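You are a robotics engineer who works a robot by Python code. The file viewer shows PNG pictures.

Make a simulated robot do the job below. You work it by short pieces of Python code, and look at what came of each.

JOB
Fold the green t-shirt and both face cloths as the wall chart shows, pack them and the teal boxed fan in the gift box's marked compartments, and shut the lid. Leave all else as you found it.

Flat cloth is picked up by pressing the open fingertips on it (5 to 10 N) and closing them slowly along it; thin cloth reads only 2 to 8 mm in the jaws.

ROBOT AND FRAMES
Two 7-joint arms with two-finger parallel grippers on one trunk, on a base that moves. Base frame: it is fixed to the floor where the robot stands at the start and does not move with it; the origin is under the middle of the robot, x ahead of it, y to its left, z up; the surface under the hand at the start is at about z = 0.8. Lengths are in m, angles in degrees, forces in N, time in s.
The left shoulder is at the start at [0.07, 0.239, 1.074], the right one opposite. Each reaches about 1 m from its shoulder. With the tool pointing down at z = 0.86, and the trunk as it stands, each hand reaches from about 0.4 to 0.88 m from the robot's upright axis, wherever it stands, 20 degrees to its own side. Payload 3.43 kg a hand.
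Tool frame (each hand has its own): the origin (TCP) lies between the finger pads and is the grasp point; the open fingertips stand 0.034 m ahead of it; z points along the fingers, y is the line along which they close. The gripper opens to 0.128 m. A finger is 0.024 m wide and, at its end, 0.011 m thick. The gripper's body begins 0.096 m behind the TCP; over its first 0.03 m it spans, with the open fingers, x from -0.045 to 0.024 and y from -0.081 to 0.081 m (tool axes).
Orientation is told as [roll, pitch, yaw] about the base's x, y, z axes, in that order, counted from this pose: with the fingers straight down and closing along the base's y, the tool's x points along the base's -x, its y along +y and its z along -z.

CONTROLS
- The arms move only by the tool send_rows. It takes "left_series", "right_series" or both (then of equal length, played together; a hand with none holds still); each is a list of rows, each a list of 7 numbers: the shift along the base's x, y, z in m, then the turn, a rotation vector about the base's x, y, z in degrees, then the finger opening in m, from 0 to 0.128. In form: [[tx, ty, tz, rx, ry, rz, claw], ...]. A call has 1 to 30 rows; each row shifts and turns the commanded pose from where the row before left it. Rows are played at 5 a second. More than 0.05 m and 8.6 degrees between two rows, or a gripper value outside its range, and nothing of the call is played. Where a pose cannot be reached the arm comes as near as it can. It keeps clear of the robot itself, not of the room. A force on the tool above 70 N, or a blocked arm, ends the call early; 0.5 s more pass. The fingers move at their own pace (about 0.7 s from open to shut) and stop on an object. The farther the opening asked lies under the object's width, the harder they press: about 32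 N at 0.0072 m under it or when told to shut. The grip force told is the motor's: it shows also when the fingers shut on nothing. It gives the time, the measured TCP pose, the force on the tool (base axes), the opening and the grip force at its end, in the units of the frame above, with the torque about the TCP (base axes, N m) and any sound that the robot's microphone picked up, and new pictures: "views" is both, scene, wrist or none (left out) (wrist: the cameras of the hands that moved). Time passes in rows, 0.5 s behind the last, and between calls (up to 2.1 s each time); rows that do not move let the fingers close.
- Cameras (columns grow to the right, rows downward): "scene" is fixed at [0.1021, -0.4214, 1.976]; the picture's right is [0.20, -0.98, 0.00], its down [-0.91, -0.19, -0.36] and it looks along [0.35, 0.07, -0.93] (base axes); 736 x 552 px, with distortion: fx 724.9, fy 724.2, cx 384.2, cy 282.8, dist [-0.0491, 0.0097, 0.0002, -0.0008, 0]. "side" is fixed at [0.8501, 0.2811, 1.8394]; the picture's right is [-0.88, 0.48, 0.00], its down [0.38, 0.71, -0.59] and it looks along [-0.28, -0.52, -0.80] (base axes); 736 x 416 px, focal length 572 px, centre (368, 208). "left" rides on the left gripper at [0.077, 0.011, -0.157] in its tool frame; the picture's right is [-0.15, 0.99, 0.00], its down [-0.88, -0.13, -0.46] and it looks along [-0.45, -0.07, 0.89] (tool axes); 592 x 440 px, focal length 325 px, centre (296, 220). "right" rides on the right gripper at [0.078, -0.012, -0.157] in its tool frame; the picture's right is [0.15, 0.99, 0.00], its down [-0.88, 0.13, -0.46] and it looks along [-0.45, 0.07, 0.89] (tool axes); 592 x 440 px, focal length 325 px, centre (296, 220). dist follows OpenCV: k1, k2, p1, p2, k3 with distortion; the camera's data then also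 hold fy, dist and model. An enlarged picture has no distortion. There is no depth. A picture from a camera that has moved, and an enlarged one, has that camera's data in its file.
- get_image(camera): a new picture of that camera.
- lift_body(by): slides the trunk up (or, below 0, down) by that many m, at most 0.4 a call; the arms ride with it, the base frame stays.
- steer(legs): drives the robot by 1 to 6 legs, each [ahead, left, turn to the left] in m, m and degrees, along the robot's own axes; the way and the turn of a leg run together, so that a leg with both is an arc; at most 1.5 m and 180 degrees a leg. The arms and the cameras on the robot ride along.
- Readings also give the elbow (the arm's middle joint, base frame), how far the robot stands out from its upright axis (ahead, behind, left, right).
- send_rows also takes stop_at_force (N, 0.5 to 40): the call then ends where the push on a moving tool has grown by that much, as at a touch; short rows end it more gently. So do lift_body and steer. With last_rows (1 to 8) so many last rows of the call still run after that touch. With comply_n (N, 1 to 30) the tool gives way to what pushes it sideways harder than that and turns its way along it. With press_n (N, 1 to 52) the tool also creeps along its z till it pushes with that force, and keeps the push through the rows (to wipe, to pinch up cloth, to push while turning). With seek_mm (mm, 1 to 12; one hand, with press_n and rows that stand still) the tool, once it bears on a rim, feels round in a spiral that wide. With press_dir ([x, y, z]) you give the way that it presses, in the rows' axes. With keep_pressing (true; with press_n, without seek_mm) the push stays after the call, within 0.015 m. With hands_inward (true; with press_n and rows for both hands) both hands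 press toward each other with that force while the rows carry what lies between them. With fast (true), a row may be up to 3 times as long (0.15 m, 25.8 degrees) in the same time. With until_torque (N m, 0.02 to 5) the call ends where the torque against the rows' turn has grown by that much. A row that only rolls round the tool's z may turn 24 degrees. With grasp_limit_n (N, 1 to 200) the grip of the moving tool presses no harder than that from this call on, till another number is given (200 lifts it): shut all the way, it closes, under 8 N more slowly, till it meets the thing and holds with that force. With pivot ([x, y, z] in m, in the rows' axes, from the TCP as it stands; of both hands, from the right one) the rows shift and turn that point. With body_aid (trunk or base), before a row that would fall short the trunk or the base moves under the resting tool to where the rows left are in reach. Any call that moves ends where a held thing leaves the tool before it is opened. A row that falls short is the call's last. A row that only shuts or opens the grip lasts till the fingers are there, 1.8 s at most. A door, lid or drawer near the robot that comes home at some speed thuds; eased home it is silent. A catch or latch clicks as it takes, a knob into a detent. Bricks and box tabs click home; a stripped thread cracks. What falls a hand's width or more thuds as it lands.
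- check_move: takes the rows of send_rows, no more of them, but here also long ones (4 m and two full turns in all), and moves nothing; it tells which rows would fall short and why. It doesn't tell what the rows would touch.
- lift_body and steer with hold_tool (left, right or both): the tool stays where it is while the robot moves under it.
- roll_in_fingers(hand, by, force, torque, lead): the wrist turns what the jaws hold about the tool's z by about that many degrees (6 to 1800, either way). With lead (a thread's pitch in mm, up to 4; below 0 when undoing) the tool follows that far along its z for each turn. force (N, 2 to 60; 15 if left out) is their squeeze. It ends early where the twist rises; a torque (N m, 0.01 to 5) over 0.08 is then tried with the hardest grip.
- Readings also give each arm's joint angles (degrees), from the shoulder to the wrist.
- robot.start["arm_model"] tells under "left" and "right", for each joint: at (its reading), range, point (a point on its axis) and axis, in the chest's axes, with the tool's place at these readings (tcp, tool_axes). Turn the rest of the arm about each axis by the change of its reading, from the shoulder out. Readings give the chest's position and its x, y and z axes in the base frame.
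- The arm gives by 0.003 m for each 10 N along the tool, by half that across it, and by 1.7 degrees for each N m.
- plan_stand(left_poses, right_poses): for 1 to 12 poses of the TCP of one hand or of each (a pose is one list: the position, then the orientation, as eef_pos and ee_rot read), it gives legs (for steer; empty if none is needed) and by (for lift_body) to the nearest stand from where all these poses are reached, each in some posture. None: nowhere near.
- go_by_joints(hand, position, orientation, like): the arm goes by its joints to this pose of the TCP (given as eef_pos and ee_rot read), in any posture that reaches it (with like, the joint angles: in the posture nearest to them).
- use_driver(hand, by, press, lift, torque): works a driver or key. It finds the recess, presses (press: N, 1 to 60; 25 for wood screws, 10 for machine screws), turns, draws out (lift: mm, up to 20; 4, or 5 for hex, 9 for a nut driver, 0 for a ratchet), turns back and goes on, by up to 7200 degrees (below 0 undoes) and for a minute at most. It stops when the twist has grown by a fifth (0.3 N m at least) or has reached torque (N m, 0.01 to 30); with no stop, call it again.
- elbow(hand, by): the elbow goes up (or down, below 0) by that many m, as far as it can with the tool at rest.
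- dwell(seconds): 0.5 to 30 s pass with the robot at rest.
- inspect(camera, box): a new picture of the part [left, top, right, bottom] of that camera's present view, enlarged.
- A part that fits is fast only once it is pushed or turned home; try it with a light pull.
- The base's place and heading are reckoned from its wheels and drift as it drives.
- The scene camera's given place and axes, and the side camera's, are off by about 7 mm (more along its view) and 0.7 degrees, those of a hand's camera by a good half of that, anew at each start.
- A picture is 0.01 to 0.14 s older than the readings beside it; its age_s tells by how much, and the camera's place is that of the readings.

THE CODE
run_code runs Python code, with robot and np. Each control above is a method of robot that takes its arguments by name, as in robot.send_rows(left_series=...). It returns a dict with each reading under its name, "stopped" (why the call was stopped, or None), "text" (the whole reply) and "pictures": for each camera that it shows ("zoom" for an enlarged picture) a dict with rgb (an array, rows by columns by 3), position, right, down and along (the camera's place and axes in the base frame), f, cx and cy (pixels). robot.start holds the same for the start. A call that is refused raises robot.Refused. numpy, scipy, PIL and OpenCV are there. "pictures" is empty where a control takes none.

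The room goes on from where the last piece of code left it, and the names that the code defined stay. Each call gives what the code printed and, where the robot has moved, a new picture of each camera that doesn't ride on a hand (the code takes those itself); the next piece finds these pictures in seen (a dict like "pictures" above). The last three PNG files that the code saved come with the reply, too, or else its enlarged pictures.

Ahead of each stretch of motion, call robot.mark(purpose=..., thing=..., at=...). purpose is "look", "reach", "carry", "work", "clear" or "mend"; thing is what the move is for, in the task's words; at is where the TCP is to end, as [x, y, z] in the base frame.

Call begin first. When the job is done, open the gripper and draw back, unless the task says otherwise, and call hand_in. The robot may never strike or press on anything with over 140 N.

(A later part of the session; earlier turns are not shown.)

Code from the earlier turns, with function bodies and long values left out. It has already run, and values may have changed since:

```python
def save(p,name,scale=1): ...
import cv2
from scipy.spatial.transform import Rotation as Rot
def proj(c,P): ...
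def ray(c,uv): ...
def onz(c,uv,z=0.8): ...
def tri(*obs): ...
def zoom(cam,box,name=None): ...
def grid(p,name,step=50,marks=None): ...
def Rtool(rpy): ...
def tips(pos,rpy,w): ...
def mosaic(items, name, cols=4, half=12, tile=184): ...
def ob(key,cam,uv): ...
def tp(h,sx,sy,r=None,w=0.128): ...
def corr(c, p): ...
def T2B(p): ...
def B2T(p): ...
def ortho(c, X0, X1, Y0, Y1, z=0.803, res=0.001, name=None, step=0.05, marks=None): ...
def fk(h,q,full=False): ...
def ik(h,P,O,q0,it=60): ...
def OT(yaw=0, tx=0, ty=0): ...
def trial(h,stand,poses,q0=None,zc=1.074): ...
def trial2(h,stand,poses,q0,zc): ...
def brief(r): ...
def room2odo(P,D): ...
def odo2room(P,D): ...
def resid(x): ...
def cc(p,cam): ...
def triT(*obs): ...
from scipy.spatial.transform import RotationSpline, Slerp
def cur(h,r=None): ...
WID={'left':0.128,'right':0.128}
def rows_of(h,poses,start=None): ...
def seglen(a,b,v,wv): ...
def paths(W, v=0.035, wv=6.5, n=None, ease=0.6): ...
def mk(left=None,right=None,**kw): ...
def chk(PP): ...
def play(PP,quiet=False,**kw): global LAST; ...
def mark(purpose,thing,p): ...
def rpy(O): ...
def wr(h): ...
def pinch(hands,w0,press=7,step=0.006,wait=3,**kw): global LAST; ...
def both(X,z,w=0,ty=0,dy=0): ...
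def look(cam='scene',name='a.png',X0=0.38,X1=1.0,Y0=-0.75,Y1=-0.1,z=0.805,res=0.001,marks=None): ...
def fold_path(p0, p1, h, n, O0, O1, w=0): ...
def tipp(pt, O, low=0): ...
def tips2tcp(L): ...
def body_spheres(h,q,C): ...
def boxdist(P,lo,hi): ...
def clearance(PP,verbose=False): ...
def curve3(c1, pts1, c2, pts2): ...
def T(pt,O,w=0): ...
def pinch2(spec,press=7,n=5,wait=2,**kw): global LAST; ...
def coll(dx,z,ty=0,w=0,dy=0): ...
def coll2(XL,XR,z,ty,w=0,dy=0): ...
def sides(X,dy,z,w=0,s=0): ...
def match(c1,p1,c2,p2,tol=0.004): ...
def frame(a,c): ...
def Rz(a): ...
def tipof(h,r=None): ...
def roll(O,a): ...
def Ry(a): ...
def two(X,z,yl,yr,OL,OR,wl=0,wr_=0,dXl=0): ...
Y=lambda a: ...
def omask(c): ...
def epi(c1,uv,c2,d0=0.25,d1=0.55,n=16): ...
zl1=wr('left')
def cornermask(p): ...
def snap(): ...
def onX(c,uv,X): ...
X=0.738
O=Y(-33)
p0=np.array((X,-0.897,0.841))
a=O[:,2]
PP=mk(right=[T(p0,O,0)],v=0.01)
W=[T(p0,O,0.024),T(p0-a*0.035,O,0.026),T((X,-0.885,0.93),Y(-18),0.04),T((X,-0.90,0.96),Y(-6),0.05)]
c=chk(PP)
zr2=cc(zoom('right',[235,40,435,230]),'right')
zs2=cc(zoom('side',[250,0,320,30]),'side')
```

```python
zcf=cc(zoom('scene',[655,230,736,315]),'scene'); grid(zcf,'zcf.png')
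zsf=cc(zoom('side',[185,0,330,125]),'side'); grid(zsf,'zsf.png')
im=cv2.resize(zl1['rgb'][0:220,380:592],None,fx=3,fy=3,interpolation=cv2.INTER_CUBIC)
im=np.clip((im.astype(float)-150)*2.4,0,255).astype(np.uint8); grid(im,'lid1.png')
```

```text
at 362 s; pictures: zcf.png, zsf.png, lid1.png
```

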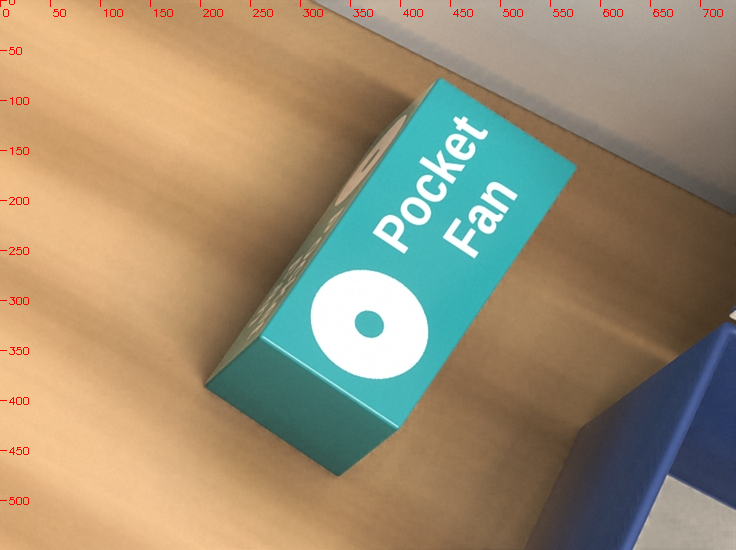

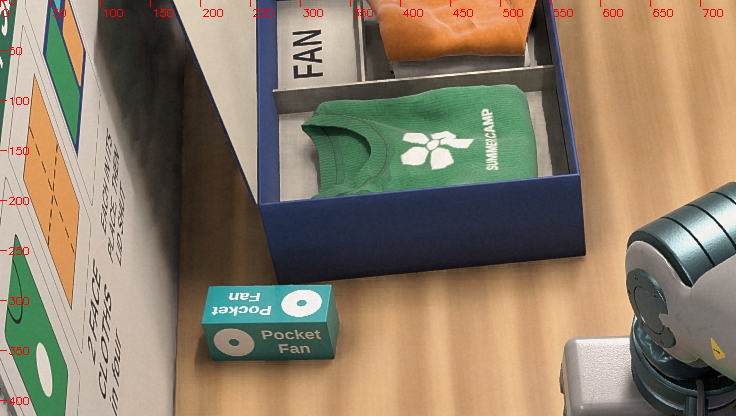

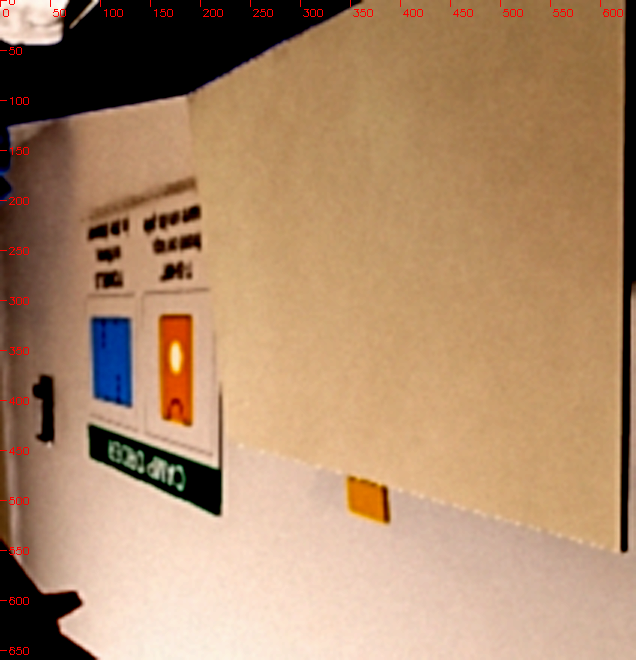

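```python
FC=[triT((zcf,a),(zsf,b)) for a,b in [((440,78),(202,323)),((577,166),(209,287)),((399,428),(331,285)),((262,337),(334,321))]]
for f in FC: print(f)
FP=np.array([f[0] for f in FC]); print('centre',FP.mean(0),'L',np.linalg.norm(FP[0]-FP[3]),np.linalg.norm(FP[1]-FP[2]),'W',np.linalg.norm(FP[0]-FP[1]),np.linalg.norm(FP[2]-FP[3]))
d=(FP[0]+FP[1]-FP[2]-FP[3]); print('yaw',np.degrees(np.arctan2(d[1],d[0])))
print('base',triT((zcf,(204,385)),(zsf,(335,358))))
def onY(c,uv,Yv):
    P0=B2T(np.array(c['position'])); d=np.array(c['along'])+np.array(c['right'])*(uv[0]-c['cx'])/c['f']+np.array(c['down'])*(uv[1]-c['cy'])/c['f']; d=B2T(np.array(c['position'])+d)-P0
    return P0+d*(Yv-P0[1])/d[1]
f=lambda u,v:(380+(u+.5)/3-.5,(v+.5)/3-.5)
print('top-left',onY(zl1,f(620,550),-0.65),'top-right',onY(zl1,f(232,440),-1.04),'hinge right',onY(zl1,f(188,95),-1.04))
for uv in [(347,477),(386,487),(348,514),(387,522)]: print(uv,[np.round(onY(zl1,f(*uv),y),4) for y in(-0.825,-0.865)])
print('side lid edge',[np.round(onY(zsf,uv,-0.65),4) for uv in[(258,203),(220,105),(179,0)]])
print('wall',[np.round(B2T(onz(zcf,uv,0.80)),4) for uv in[(315,0),(520,102),(736,212)]])
```

```text
(array([ 0.9479, -0.5695,  0.841 ]), [0.0005, 0.0005])
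(array([ 0.9435, -0.6104,  0.8402]), [0.0004, 0.0004])
(array([ 0.8503, -0.5993,  0.8403]), [0.0002, 0.0002])
(array([ 0.8507, -0.5573,  0.8432]), [0.0023, 0.0023])
centre [ 0.8981 -0.5841  0.8412] L 0.09798734612183346 0.09385872362226119 W 0.04114377231125026 0.04210190019464683
yaw -6.976821969992562
base (array([ 0.8543, -0.5577,  0.8031]), [0.0003, 0.0003])
top-left [ 0.9311 -0.65    1.1323] top-right [ 0.939  -1.04    1.1332] hinge right [ 0.9061 -1.04    0.8816]
(347, 477) [array([ 0.9125, -0.825 ,  1.1256]), array([ 0.9344, -0.865 ,  1.1351])]
(386, 487) [array([ 0.9353, -0.825 ,  1.135 ]), array([ 0.9588, -0.865 ,  1.1452])]
(348, 514) [array([ 0.9141, -0.825 ,  1.1482]), array([ 0.9361, -0.865 ,  1.1592])]
(387, 522) [array([ 0.9372, -0.825 ,  1.1565]), array([ 0.9607, -0.865 ,  1.1682])]
side lid edge [array([ 0.8977, -0.65  ,  0.8844]), array([ 0.9071, -0.65  ,  0.9751]), array([ 0.9163, -0.65  ,  1.0627])]
wall [array([ 0.9768, -0.538 ,  0.8   ]), array([ 0.9777, -0.5984,  0.8   ]), array([ 0.978 , -0.6612,  0.8   ])]
at 362 s; pictures: none, as the robot has not moved
```

```python
Rx=lambda a:Rot.from_euler('x',a,degrees=True).as_matrix(); Ry=lambda a:Rot.from_euler('y',a,degrees=True).as_matrix()
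Opick=Rz(-6.9)@Ry(-5)@Rx(-12)@OT(-90); Oplace=Rz(90)@Rx(-12)@OT(-90)
ax=Rz(-6.9)@np.array([1,0,0.]); FCn=np.array([0.8985,-0.5845,0.8205])
print(Opick.round(3))
# tips 2.5 cm below the box top; the pad centre line passes the box's middle at z=0.828
a=Opick[:,2]; Gp=np.array([FCn[0],FCn[1],0.828])-ax*0.011; Gt=Gp+a*0.013
print(Gt)
def hand_pts(p,O,w):
    # corner points of gripper body, fingers and camera in table frame
    P=[(x,y,z) for x in(-0.045,0.024) for y in(-0.081,0.081) for z in(-0.096,-0.126,-0.16)]
    P+=[(x,s*(w/2+t),z) for x in(-0.012,0.012) for s in(-1,1) for t,z in((0.011,0.034),(0.017,0.0),(0.02,-0.09))]
    P+=[(0.078+x,-0.012+y,-0.157+z) for x in(-0.02,0.025) for y in(-0.02,0.02) for z in(-0.035,0.01)]
    P+=[(0.058*np.cos(t),0.058*np.sin(t),z) for t in np.arange(0,6.28,0.4) for z in(-0.2,-0.25,-0.30)]
    return p+np.array(P)@O.T
def lidwall(PPh):
    out=[]
    for p,O,w in PPh:
        H=hand_pts(p,O,w); wall=(0.977-H[:,0]).min()
        m=(H[:,2]>0.88)&(H[:,2]<1.16)
        dx=0.8977+0.11*(H[:,2]-0.884)-H[:,0]; dy=np.maximum(H[:,1]+0.65,-1.04-H[:,1])
        lid=np.where(dy>0,np.hypot(np.maximum(dx,0),dy),dx)[m].min() if m.any() else 1
        out.append((round(wall,3),round(lid,3)))
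    return out
PP=mk(right=[T((0.745,-0.73,0.965),OT(-140,-8),0.09),T((0.81,-0.59,0.94),Rz(-6.9)@Ry(-5)@Rx(-12)@OT(-95),0.126),T(Gt-a*0.06,Opick,0.126)],wv=7.5)
c=chk(PP); print(len(PP['right']),c['text'][:400]); clearance(PP); print(lidwall(PP['right']))
print(lidwall([T(Gt,Opick,0.126)]))
```

```text
[[ 0.136  0.989  0.06 ]
 [ 0.969 -0.12  -0.217]
 [-0.207  0.087 -0.974]]
[ 0.8884 -0.586   0.8153]
15 rows: every row is in reach
15 every row is in reach
{'wall right': (0.01, 14), 'lid right': (0.058, 13)} end q [ 118.   54. -122.  124.  101.  -55.  -28.] [  89.   12. -102.   58.  -95.   86.  -36.]
[(np.float64(0.135), np.float64(0.084)), (np.float64(0.135), np.float64(0.084)), (np.float64(0.136), np.float64(0.085)), (np.float64(0.138), np.float64(0.087)), (np.float64(0.142), np.float64(0.091)), (np.float64(0.147), np.float64(0.095)), (np.float64(0.152), np.float64(0.098)), (np.float64(0.142), np.float64(0.086)), (np.float64(0.127), np.float64(0.071)), (np.float64(0.111), np.float64(0.055)), (np.float64(0.096), np.float64(0.044)), (np.float64(0.075), np.float64(0.042)), (np.float64(0.051), np.float64(0.045)), (np.float64(0.027), np.float64(0.05)), (np.float64(0.014), np.float64(0.052))]
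[(np.float64(0.01), np.float64(0.039))]
at 362 s; pictures: scene, side
```

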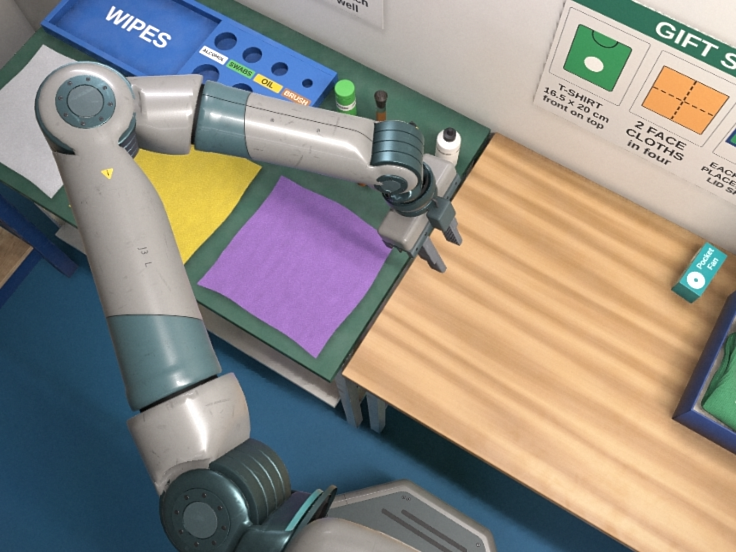

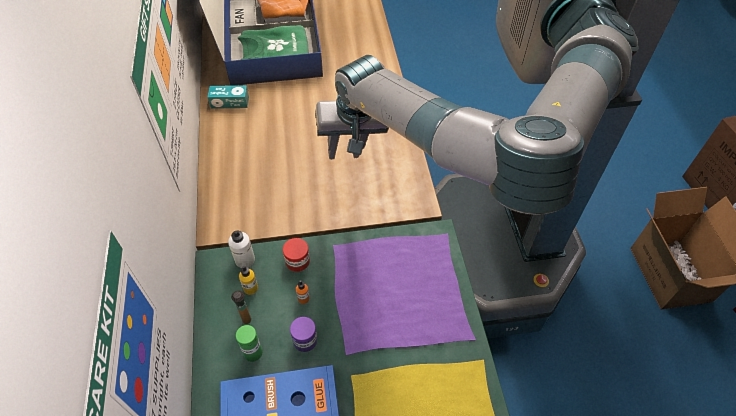

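```python
Opick=Rz(-6.9)@Ry(-7)@Rx(-12)@OT(-90); a=Opick[:,2]
Gp=np.array([FCn[0],FCn[1],0.829])-ax*0.0105; Gt=Gp+a*0.010; print(Gt,lidwall([T(Gt,Opick,0.126)]))
PP=mk(right=[T((0.745,-0.73,0.965),OT(-140,-8),0.09),T((0.815,-0.595,0.935),Rz(-6.9)@Ry(-7)@Rx(-12)@OT(-95),0.126),T(Gt-a*0.05+np.array([0.003,0,0]),Opick,0.126)],wv=7.5)
c=chk(PP); print(len(PP['right']),c['text'][:400]); clearance(PP)
if 'every row' in c['text']:
    mark('reach','teal boxed fan',tipp(Gt,Opick))
    r=play(PP)
    zr=wr('right'); grid(zr,'zr.png',marks=proj(zr,T2B(FP)))
    zs=cc(zoom('side',[170,20,320,130]),'side'); grid(zs,'zs.png')
```

```text
[ 0.889  -0.5854  0.8193] [(np.float64(0.011), np.float64(0.04))]
15 rows: every row is in reach
15 every row is in reach
{'wall right': (0.013, 14), 'lid right': (0.057, 13)} end q [ 118.   54. -122.  124.  101.  -55.  -28.] [  89.   13. -103.   60.  -97.   84.  -34.]
t 366.6 stopped None
left T [ 0.6366 -0.2051  1.0016] rot [6.2, -17.6, -110.5] F [0.3, 1.3, -0.3] w 0.0381 g 0.1 q [118.0, 54.4, -122.5, 123.8, 101.2, -55.3, -27.5] elb [0.43 0.14 1.32]
right T [ 0.8841 -0.5668  0.9001] rot [7.0, -11.9, -118.3] F [0.4, -0.5, -0.1] w 0.1261 g 0.0 q [89.5, 13.6, -102.3, 61.8, -97.1, 84.8, -32.5] elb [ 0.61 -0.74  1.19]
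right joints allow a turn about the tool's z of: [210.0, -130.0]
at 367 s; pictures: scene, side, zr.png, zs.png
```

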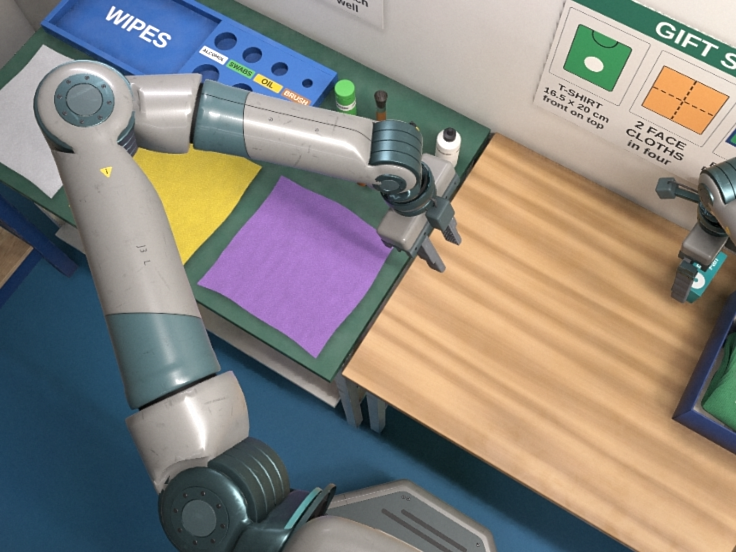

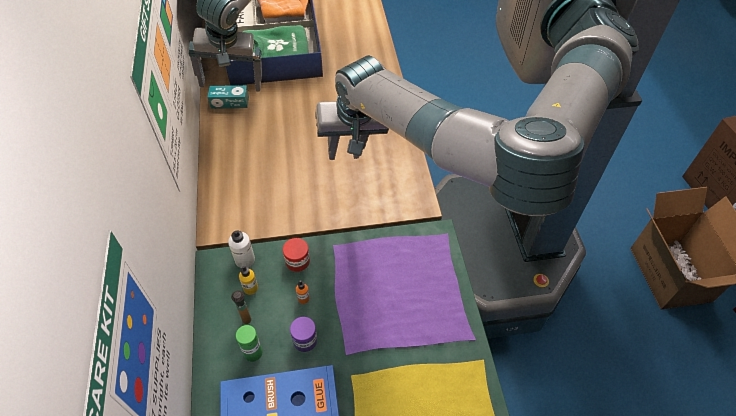

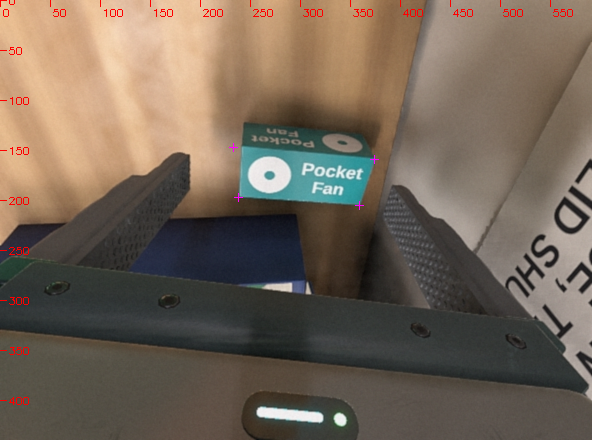

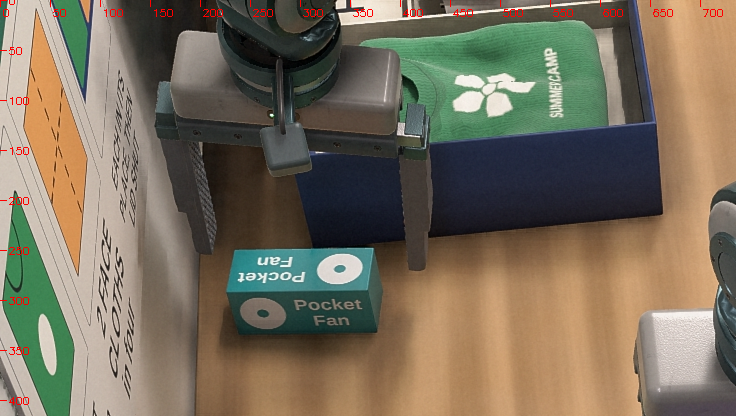

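```python
print([np.round(B2T(onz(zr,uv,0.80)),4) for uv in[(420,2),(395,150),(388,185)]],[np.round(B2T(onz(zr,uv,0.841)),4) for uv in[(374,159),(362,205),(240,197),(242,148)]])
PP=mk(right=[T(Gt,Opick,0.126)],v=0.02)
r=play(PP,stop_at_force=6)
if not r['stopped']:
    r=robot.send_rows(right_series=[[0,0,0,0,0,0,0.11],[0,0,0,0,0,0,0.098],[0,0,0,0,0,0,0.08]],grasp_limit_n=7); LAST=r; WID['right']=0.08; brief(r)
zr=wr('right'); grid(zr,'zr.png')
zs=cc(zoom('side',[170,20,320,130]),'side'); grid(zs,'zs.png')
```

```text
[array([ 0.9726, -0.4811,  0.8   ]), array([ 0.98  , -0.5848,  0.8   ]), array([ 0.9814, -0.62  ,  0.8   ])] [array([ 0.9476, -0.5696,  0.841 ]), array([ 0.9454, -0.6102,  0.841 ]), array([ 0.8517, -0.5988,  0.841 ]), array([ 0.8563, -0.5592,  0.841 ])]
t 369.2 stopped None
left T [ 0.6366 -0.2051  1.0016] rot [6.2, -17.6, -110.5] F [0.0, 0.7, -0.3] w 0.0381 g 0.1 q [118.0, 54.4, -122.5, 123.8, 101.2, -55.3, -27.5] elb [0.43 0.14 1.32]
right T [ 0.8851 -0.5784  0.8523] rot [7.4, -11.6, -117.9] F [0.1, 0.8, -0.2] w 0.1261 g 0.0 q [85.9, 14.1, -103.4, 60.6, -99.4, 80.8, -33.3] elb [ 0.61 -0.74  1.17]
right joints allow a turn about the tool's z of: [210.0, -130.0]
t 371.7 stopped None
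left T [ 0.6366 -0.2052  1.0016] rot [6.2, -17.6, -110.5] F [-0.1, 0.9, -0.2] w 0.0381 g 0.0 q [118.0, 54.4, -122.5, 123.8, 101.2, -55.3, -27.5] elb [0.43 0.14 1.32]
right T [ 0.8853 -0.5778  0.8526] rot [7.2, -12.0, -117.9] F [-0.4, -0.1, 0.1] w 0.097 g 8.1 q [85.9, 13.7, -103.5, 60.0, -99.3, 81.2, -33.5] elb [ 0.61 -0.74  1.17]
at 372 s; pictures: scene, side, zr.png, zs.png
```

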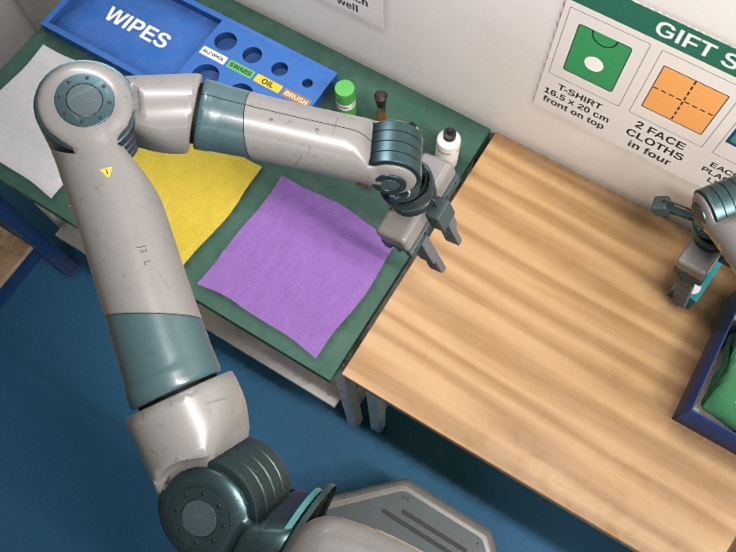

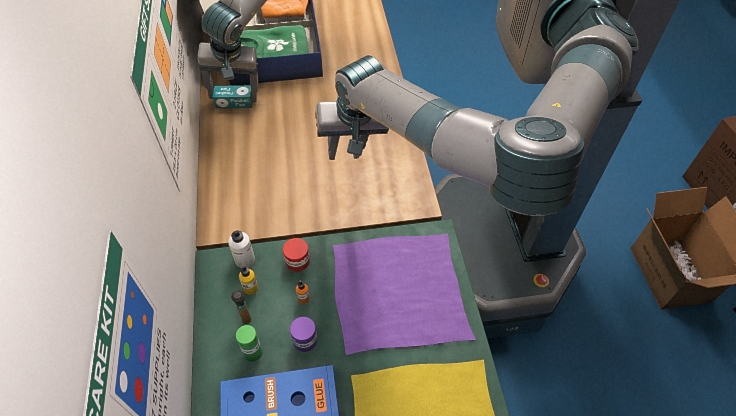

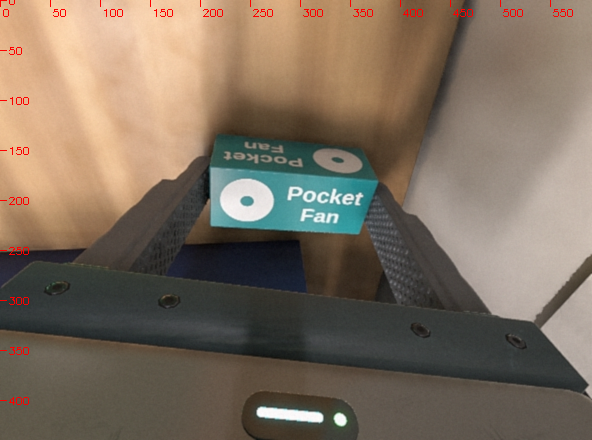

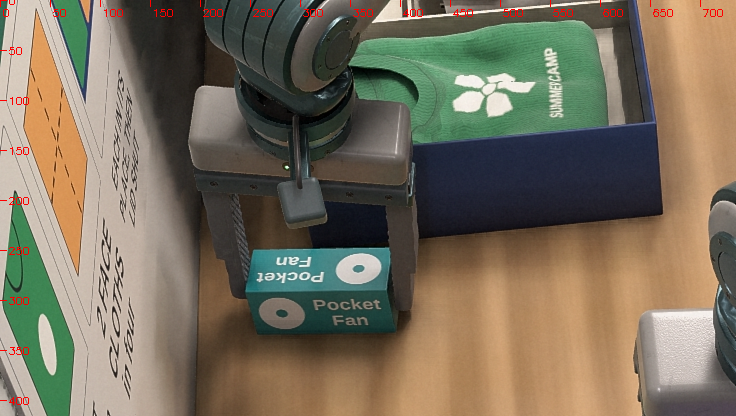

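```python
W=0.08
Om=lambda s:Slerp([0,1],Rot.from_matrix([Opick,Oplace]))(s).as_matrix()
PP=mk(right=[T(Gt+np.array([-0.006,0,0.045]),Opick,W),T((0.845,-0.605,0.935),Om(0.15),W),T((0.81,-0.76,0.955),Om(0.6),W),T((0.835,-0.91,0.945),Om(0.95),W),T((0.848,-0.948,0.915),Oplace,W)],v=0.03,wv=7)
c=chk(PP); print(len(PP['right']),c['text'][:400]); clearance(PP); print(np.array(lidwall(PP['right'])).T)
PQ={'right':PP['right']+paths({'right':[PP['right'][-1],T((0.857,-0.948,0.825),Oplace,W)]})['right']}
c2=chk(PQ); print(c2['text'][:300]); clearance(PQ); print(lidwall(PQ['right'][-1:]))
if 'every row' in c['text'] and 'every row' in c2['text'] and min(min(x) for x in lidwall(PP['right']))>0.012:
    mark('carry','teal boxed fan',PQ['right'][-1][0])
    r=play(PP)
    zr=wr('right'); grid(zr,'zr.png')
```

```text
19 rows: every row is in reach
19 every row is in reach
{'wall right': (0.013, 0), 'lid right': (0.037, 18)} end q [ 118.   54. -122.  124.  101.  -55.  -28.] [  94.   55. -101.   70.  -88.   71. -165.]
[[0.018 0.022 0.033 0.052 0.064 0.071 0.079 0.087 0.095 0.102 0.108 0.112
  0.115 0.116 0.117 0.118 0.118 0.114 0.112]
 [0.041 0.04  0.043 0.042 0.04  0.036 0.031 0.031 0.039 0.046 0.052 0.056
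  0.058 0.057 0.056 0.054 0.052 0.045 0.042]]
23 rows: every row is in reach
every row is in reach
{'wall right': (0.013, 0), 'box right': (0.057, 22), 'lid right': (0.027, 20)} end q [ 118.   54. -122.  124.  101.  -55.  -28.] [  85.   52. -102.   65.  -89.   63. -166.]
[(np.float64(0.103), np.float64(0.032))]
t 376.6 stopped None
left T [ 0.6366 -0.2067  1.0019] rot [6.2, -17.5, -110.5] F [0.1, 0.7, 0.1] w 0.0381 g 0.0 q [118.1, 54.4, -122.5, 123.7, 101.4, -55.4, -27.7] elb [0.43 0.14 1.32]
right T [ 0.8408 -0.949   0.9479] rot [0.0, -11.9, -20.1] F [-0.1, -0.1, -0.6] w 0.097 g 8.4 q [94.6, 55.7, -101.8, 71.6, -88.5, 71.5, -163.4] elb [ 0.46 -1.01  1.22]
right joints allow a turn about the tool's z of: [330.0, 0.0]
at 377 s; pictures: scene, side, zr.png
```

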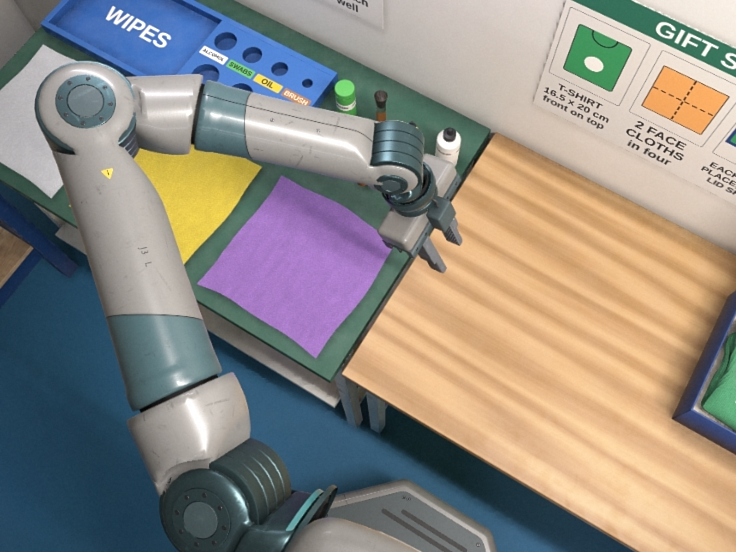

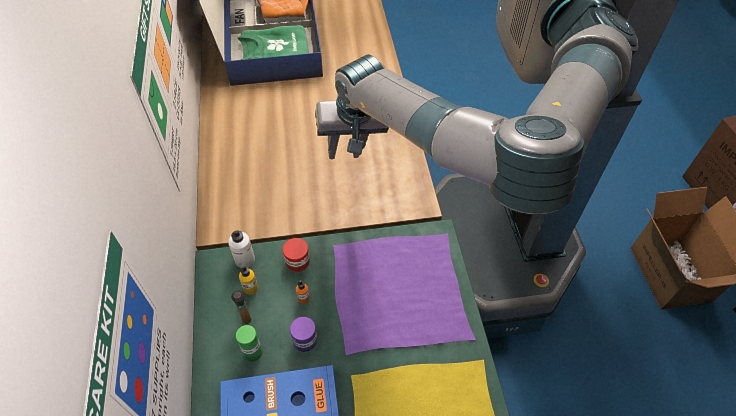

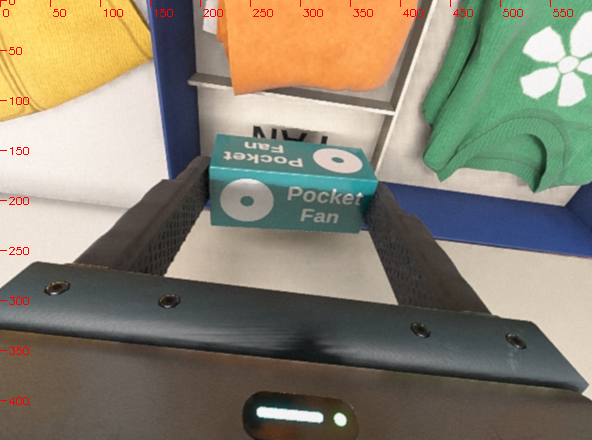

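```python
zs_new=cc(zoom('side',[170,20,320,130]),'side')
save(np.vstack([zs['rgb'][0:260],zs_new['rgb'][0:260]]),'cmp.png')
zsf2=cc(zoom('side',[185,0,330,125]),'side')
save(np.vstack([zsf['rgb'][0:300],zsf2['rgb'][0:300]]),'cmp2.png')
ortho(zr,0.72,0.95,-1.1,-0.8,z=0.83,res=0.0005,name='a.png')
```

```text
at 377 s; pictures: cmp.png, cmp2.png, a.png
```

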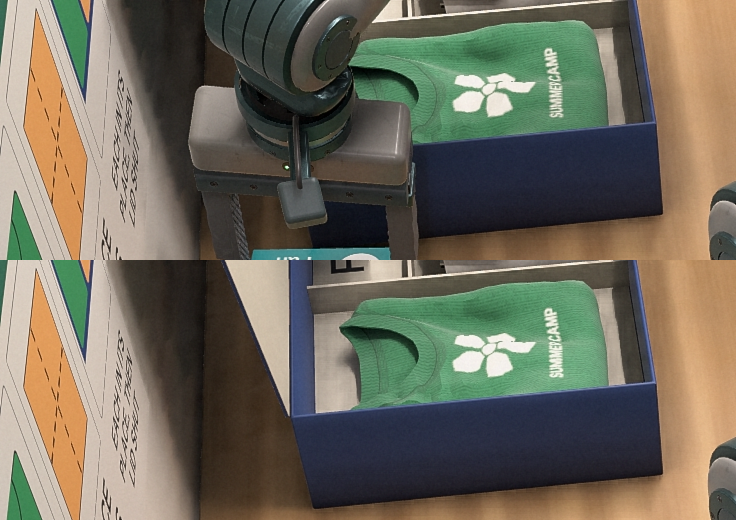

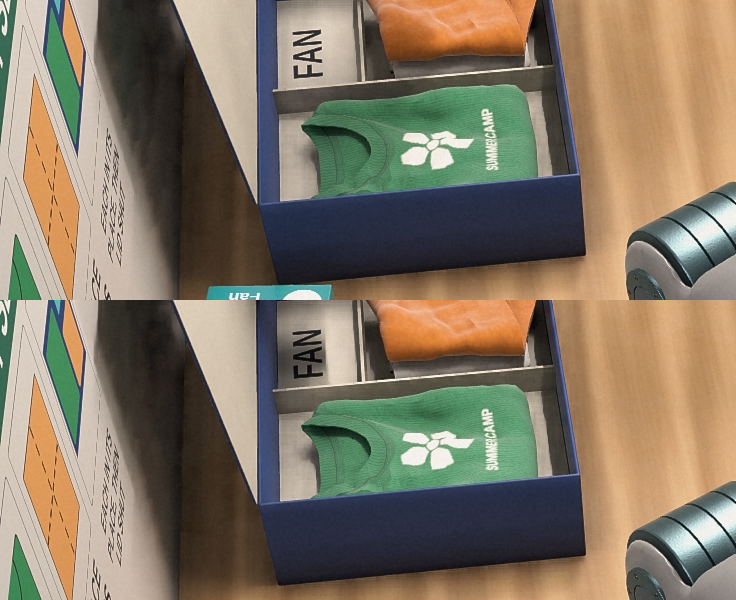

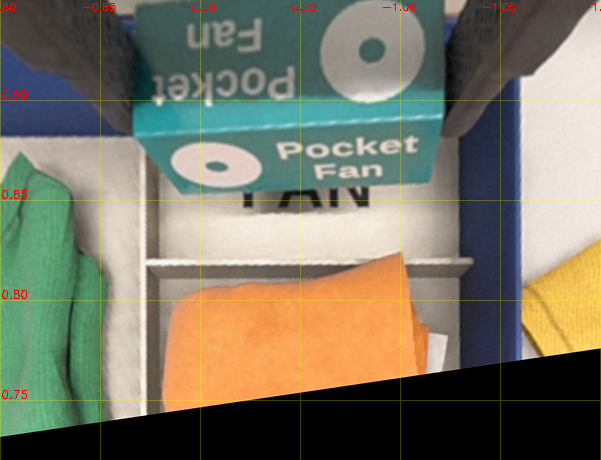

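```python
Ofl=Rz(96.9)@Opick
PP=mk(right=[T((0.856,-0.949,0.885),Ofl,W),T((0.858,-0.949,0.842),Ofl,W)],v=0.02,wv=3)
PQ={'right':PP['right']+paths({'right':[PP['right'][-1],T((0.858,-0.949,0.821),Ofl,W)]})['right']}
c=chk(PQ); print(c['text'][:400]); clearance(PQ); print(np.array(lidwall(PQ['right'])).T)
if 'every row' in c['text']:
    r=play(PP)
    zr=wr('right'); grid(zr,'zr.png')
    zs=cc(zoom('side',[200,0,300,60]),'side'); grid(zs,'zs.png')
```

```text
8 rows: right hand would fall short: row 7 (row 7: joint 7 at its end (1 is at the shoulder); short by 0.011 m and 0.0 degrees; another posture of the arm reaches the last pose; with body_aid the robot looks for a place from which the rows are in reach)
right hand would fall short: row 7 (row 7: joint 7 at its end (1 is at the shoulder); short by 0.011 m and 0.0 degrees; another posture of the arm reaches the last pose; with body_aid the robot looks for a place from which the rows are in reach)
{'-ikerr right': (-0.01, 7), 'box right': (0.046, 7), 'lid right': (0.025, 3)} end q [ 118.   54. -122.  124.  101.  -55.  -28.] [  76.   53.  -85.   62.  -90.   67. -170.]
[[0.11  0.106 0.104 0.103 0.102 0.102 0.102 0.102]
 [0.039 0.035 0.03  0.036 0.034 0.032 0.031 0.03 ]]
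at 377 s; pictures: scene, side
```

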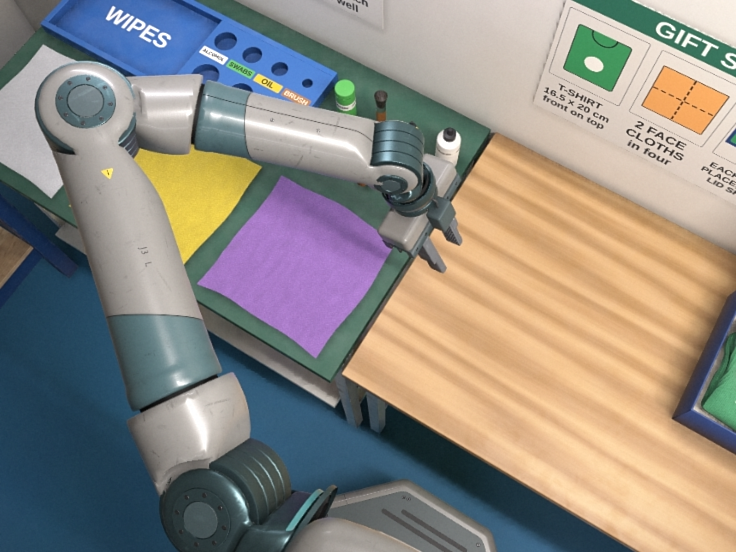

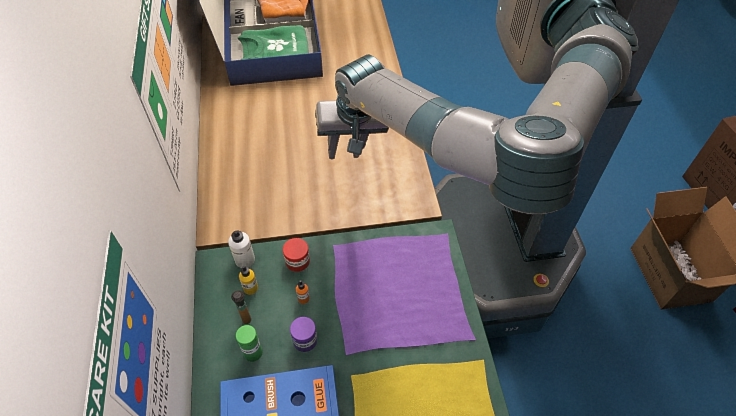

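```python
for dy in (-2,-3,-4,-5):
    Ofl=Rz(96.9+dy)@Opick
    PP=mk(right=[T((0.856,-0.946,0.885),Ofl,W),T((0.858,-0.946,0.842),Ofl,W)],v=0.02,wv=3)
    PQ={'right':PP['right']+paths({'right':[PP['right'][-1],T((0.858,-0.946,0.821),Ofl,W)]})['right']}
    c=chk(PQ); print(dy,c['text'][:200]); clearance(PQ)
    if 'every row' in c['text'] and dy<=-3: break
if 'every row' in c['text']:
    r=play(PP)
    zr=wr('right'); grid(zr,'zr.png')
    zs=cc(zoom('side',[200,0,300,60]),'side'); grid(zs,'zs.png')
```

```text
8 rows: every row is in reach
-2 every row is in reach
{'box right': (0.045, 7), 'lid right': (0.023, 3)} end q [ 118.   54. -122.  124.  101.  -55.  -28.] [  76.   53.  -84.   61.  -90.   68. -170.]
8 rows: every row is in reach
-3 every row is in reach
{'box right': (0.045, 7), 'lid right': (0.023, 3)} end q [ 118.   54. -122.  124.  101.  -55.  -28.] [  83.   52. -100.   61.  -81.   62. -170.]
t 378.5 stopped None
left T [ 0.6366 -0.2067  1.0019] rot [6.2, -17.5, -110.5] F [0.4, 1.1, -0.5] w 0.0381 g 0.0 q [118.1, 54.4, -122.5, 123.7, 101.4, -55.4, -27.6] elb [0.43 0.14 1.32]
right T [ 0.8508 -0.9491  0.8751] rot [7.1, -11.9, -24.0] F [0.2, 0.2, -0.9] w 0.097 g 8.4 q [85.5, 53.9, -98.8, 63.6, -82.4, 64.3, -168.3] elb [ 0.47 -1.    1.18]
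right joints allow a turn about the tool's z of: [340.0, 0.0]
at 378 s; pictures: scene, side, zr.png, zs.png
```

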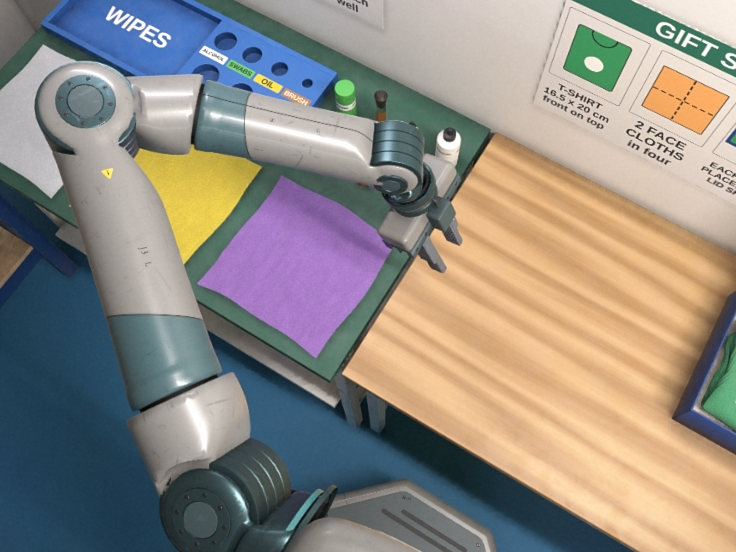

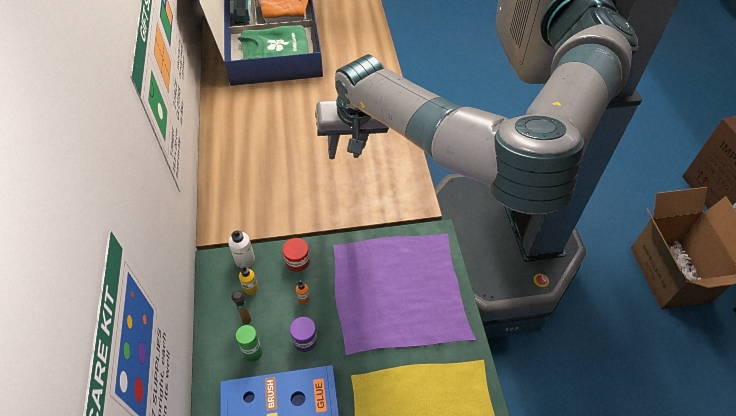

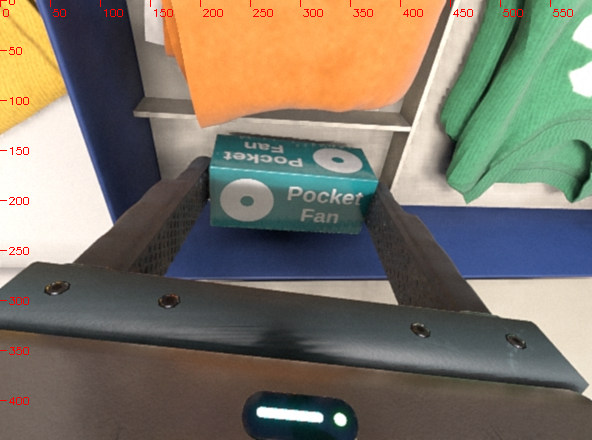

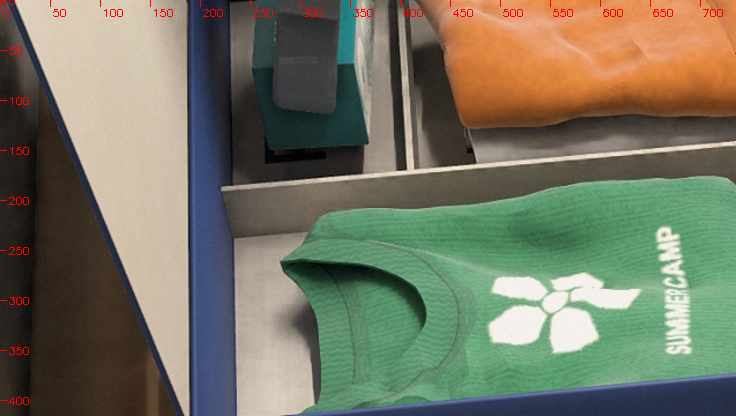

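```python
PP=mk(right=[T((0.858,-0.946,0.8215),Ofl,W)],v=0.004)
r=play(PP,stop_at_force=3.5); print(tipof('right'))
zs=cc(zoom('side',[200,0,300,60]),'side'); grid(zs,'zs.png')
```

```text
t 380.3 stopped None
left T [ 0.6365 -0.2065  1.002 ] rot [6.2, -17.5, -110.5] F [0.5, 0.7, -0.4] w 0.0381 g 0.1 q [118.1, 54.4, -122.5, 123.7, 101.4, -55.4, -27.7] elb [0.43 0.14 1.32]
right T [ 0.851  -0.9494  0.8565] rot [7.1, -11.9, -24.5] F [0.6, -0.2, 2.0] w 0.097 g 8.3 q [83.7, 53.3, -98.7, 62.4, -82.4, 62.7, -168.4] elb [ 0.47 -0.99  1.17]
right joints allow a turn about the tool's z of: [350.0, 0.0]
[ 0.8583 -0.9457  0.8235]
at 380 s; pictures: scene, side, zs.png
```

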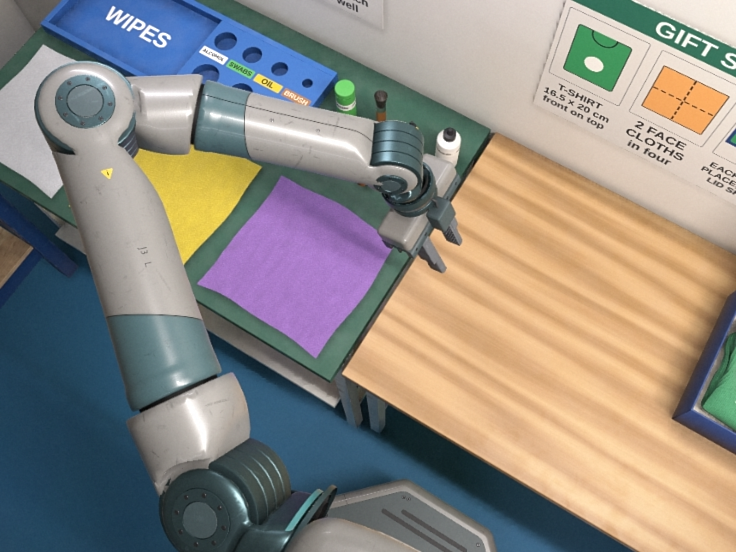

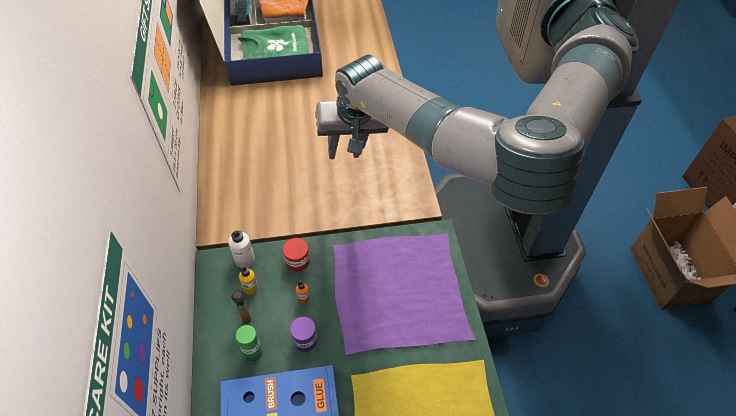

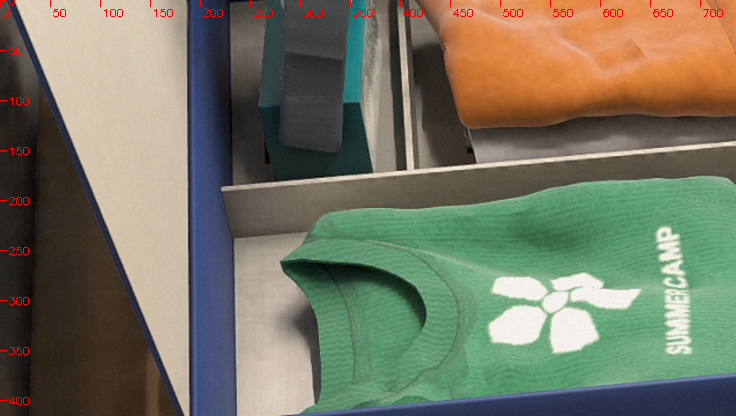

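```python
p0=tipof('right'); a=Ofl[:,2]; c0=cur('right')
Wp=[T(p0,Ofl,0.109),T(p0+np.array([-0.004,-0.002,0.045]),Ofl,0.111),T((0.815,-0.945,0.925),Rz(-35)@OT(0,4,-10),0.11),T((0.765,-0.93,0.94),OT(-90,0,-6),0.11)]
PP={'right':[(c0[0],c0[1],0.109)]*2+paths({'right':Wp},v=0.025,wv=7.5)['right']}
c=chk(PP); print(len(PP['right']),c['text'][:400]); clearance(PP); print(np.array(lidwall(PP['right'])).T)
if 'every row' in c['text'] and min(min(x) for x in lidwall(PP['right']))>0.012:
    mark('clear','teal boxed fan',PP['right'][-1][0])
    r=play(PP)
    zr3=wr('right'); grid(zr3,'zr.png')
    ortho(zr3,0.62,0.92,-1.1,-0.8,z=0.835,res=0.0004,name='a.png')
```

```text
17 rows: every row is in reach
17 every row is in reach
{'box right': (0.047, 0), 'lid right': (0.026, 3)} end q [ 118.   54. -122.  124.  101.  -55.  -28.] [  98.   62. -102.   86.  -88.   80.  -66.]
[[0.098 0.098 0.099 0.101 0.1   0.098 0.1   0.102 0.104 0.106 0.109 0.113
  0.119 0.125 0.133 0.141 0.144]
 [0.028 0.028 0.03  0.035 0.027 0.028 0.033 0.038 0.041 0.044 0.047 0.051
  0.056 0.061 0.066 0.071 0.074]]
t 384.5 stopped None
left T [ 0.6365 -0.2067  1.0019] rot [6.1, -17.5, -110.5] F [0.1, 1.1, -0.2] w 0.0381 g 0.0 q [118.3, 54.4, -122.3, 123.6, 101.8, -55.7, -27.8] elb [0.43 0.14 1.31]
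right T [ 0.7613 -0.9301  0.9721] rot [6.3, 0.1, -109.8] F [0.4, 0.3, -1.0] w 0.1091 g 0.0 q [100.0, 62.8, -103.5, 87.3, -87.9, 79.7, -65.5] elb [ 0.41 -1.04  1.23]
right joints allow a turn about the tool's z of: [230.0, -100.0]
at 385 s; pictures: scene, side, zr.png, a.png
```

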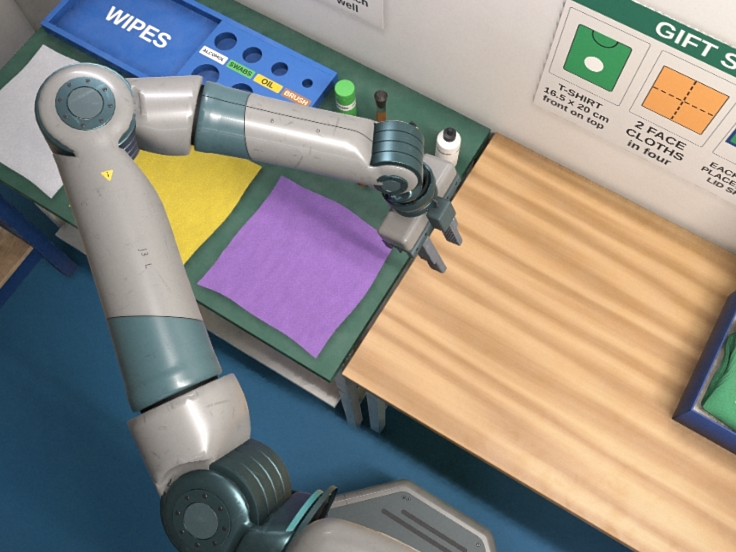

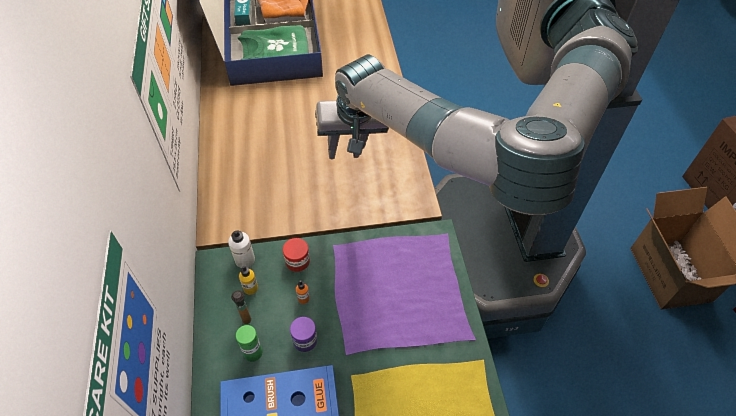

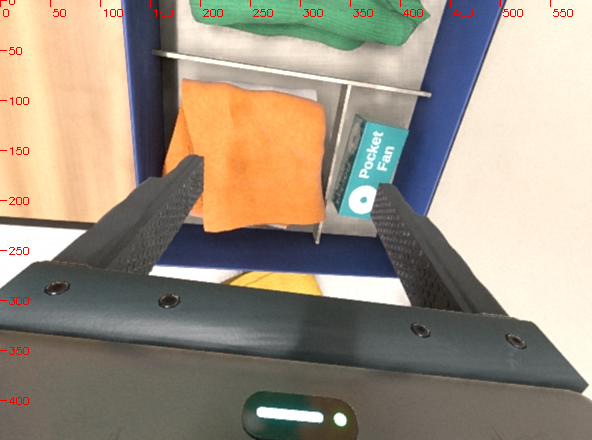

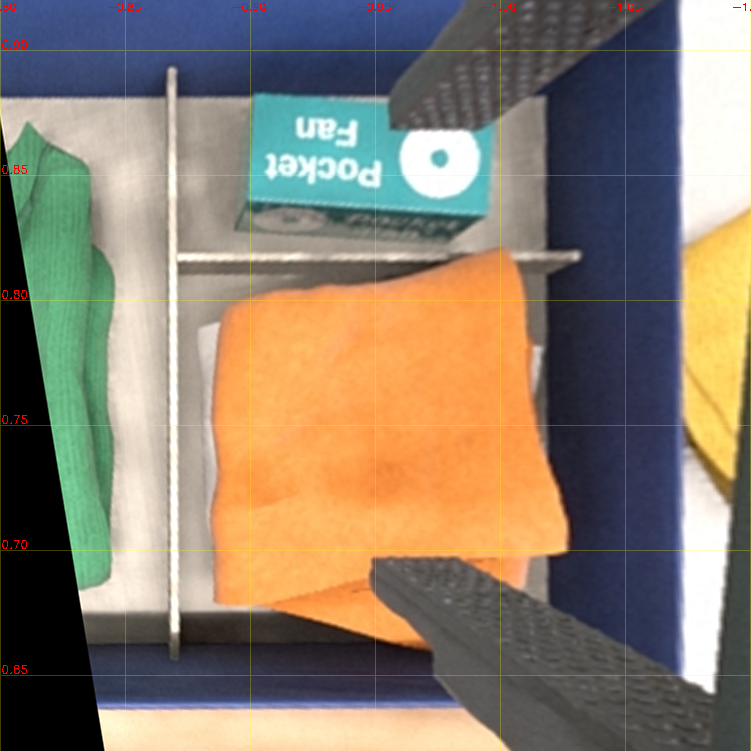

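```python
zr4=cc(zoom('right',[140,65,360,245]),'right'); grid(zr4,'zr4.png')
def uvfull(z,uv,box): # zoom px -> direct
    return uv
print('far corner',triT((zr2,(447,54)),(zr3,(320,222))))
print('near top corner',triT((zr2,(420,350)),(zr3,(204,231))))
print('second',triT((zr2,(387,364)),(zr3,(193,214))))
```

```text
far corner (array([ 0.8192, -1.0063,  0.8284]), [0.0026, 0.0026])
near top corner (array([ 0.7005, -1.0208,  0.846 ]), [0.0003, 0.0003])
second (array([ 0.6874, -1.0115,  0.8328]), [0.0018, 0.0018])
at 385 s; pictures: zr4.png
```

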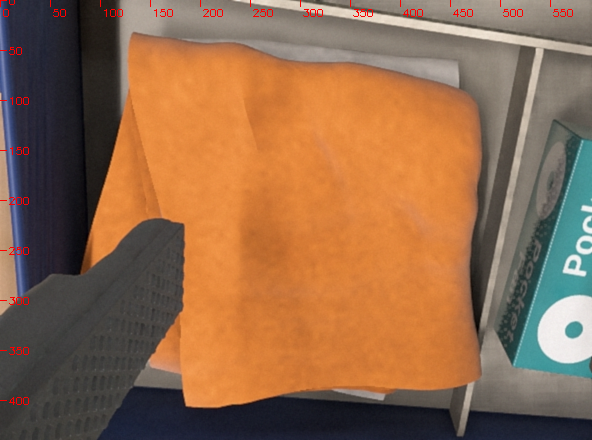

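```python
print('far corner',triT((zr2,(447,54)),(zr4,(480,378)),(zr,(200,127))),triT((zr2,(447,54)),(zr,(200,127))),triT((zr4,(480,378)),(zr,(200,127))))
print('far edge'); curve3(zr,[(200,127),(240,119),(280,111),(330,107),(370,110),(400,97)],zr4,[(478,381),(478,350),(473,310),(471,250),(475,210),(482,160),(481,110),(465,92)])
print('low near edge'); curve3(zr4,[(120,130),(105,185),(92,230),(82,270)],zr2,[(150,362),(185,365),(230,382),(280,399),(320,412)])
print('top near edge'); curve3(zr4,[(132,80),(145,150),(160,215),(183,350),(186,405)],zr2,[(122,355),(180,364),(250,355),(340,350),(420,350)])
print('right edge'); curve3(zr4,[(186,405),(230,405),(290,395),(360,390),(440,388)],zr2,[(420,350),(425,320),(424,250),(432,185),(445,140),(450,90),(447,54)])
```

```text
far corner (array([ 0.8198, -0.9985,  0.8422]), [0.0004, 0.0003, 0.0002]) (array([ 0.82  , -0.9984,  0.8418]), [0.0002, 0.0002]) (array([ 0.8195, -0.9984,  0.8429]), [0.0001, 0.0001])
far edge
(200, 127) [ 0.8177 -0.9978  0.8471] [0.0, 0.0]
(240, 119) [ 0.8131 -0.9771  0.8446] [0.0001, 0.0001]
(280, 111) [ 0.8077 -0.9562  0.844 ] [0.0001, 0.0001]
(330, 107) [ 0.8036 -0.9297  0.8442] [0.0, 0.0]
(370, 110) [ 0.8004 -0.9108  0.8534] [0.0, 0.0]
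(400, 97) [ 0.7968 -0.8913  0.8411] [0.0, 0.0]
low near edge
(120, 130) [ 0.6745 -0.9187  0.8303] [0.0001, 0.0001]
(105, 185) [ 0.6693 -0.9387  0.8317] [0.0001, 0.0001]
(92, 230) [ 0.6638 -0.9569  0.8296] [0.0001, 0.0001]
(82, 270) [ 0.6595 -0.9736  0.8291] [0.0, 0.0]
top near edge
(132, 80) [ 0.6807 -0.8995  0.8413] [0.0001, 0.0001]
(145, 150) [ 0.687  -0.9191  0.8537] [0.0001, 0.0001]
(160, 215) [ 0.6916 -0.9414  0.8515] [0.0, 0.0]
(183, 350) [ 0.701  -0.9908  0.8554] [0.0001, 0.0001]
(186, 405) [ 0.7023 -1.0163  0.8521] [0.0001, 0.0001]
right edge
(186, 405) [ 0.7006 -1.0246  0.838 ] [0.0, 0.0]
(230, 405) [ 0.7189 -1.0168  0.8487] [0.0, 0.0]
(290, 395) [ 0.742  -1.008   0.8528] [0.0, 0.0]
(360, 390) [ 0.7688 -1.0013  0.8563] [0.0, 0.0]
(440, 388) [ 0.8022 -1.0017  0.8484] [0.0, 0.0]
at 385 s; pictures: none, as the robot has not moved
```

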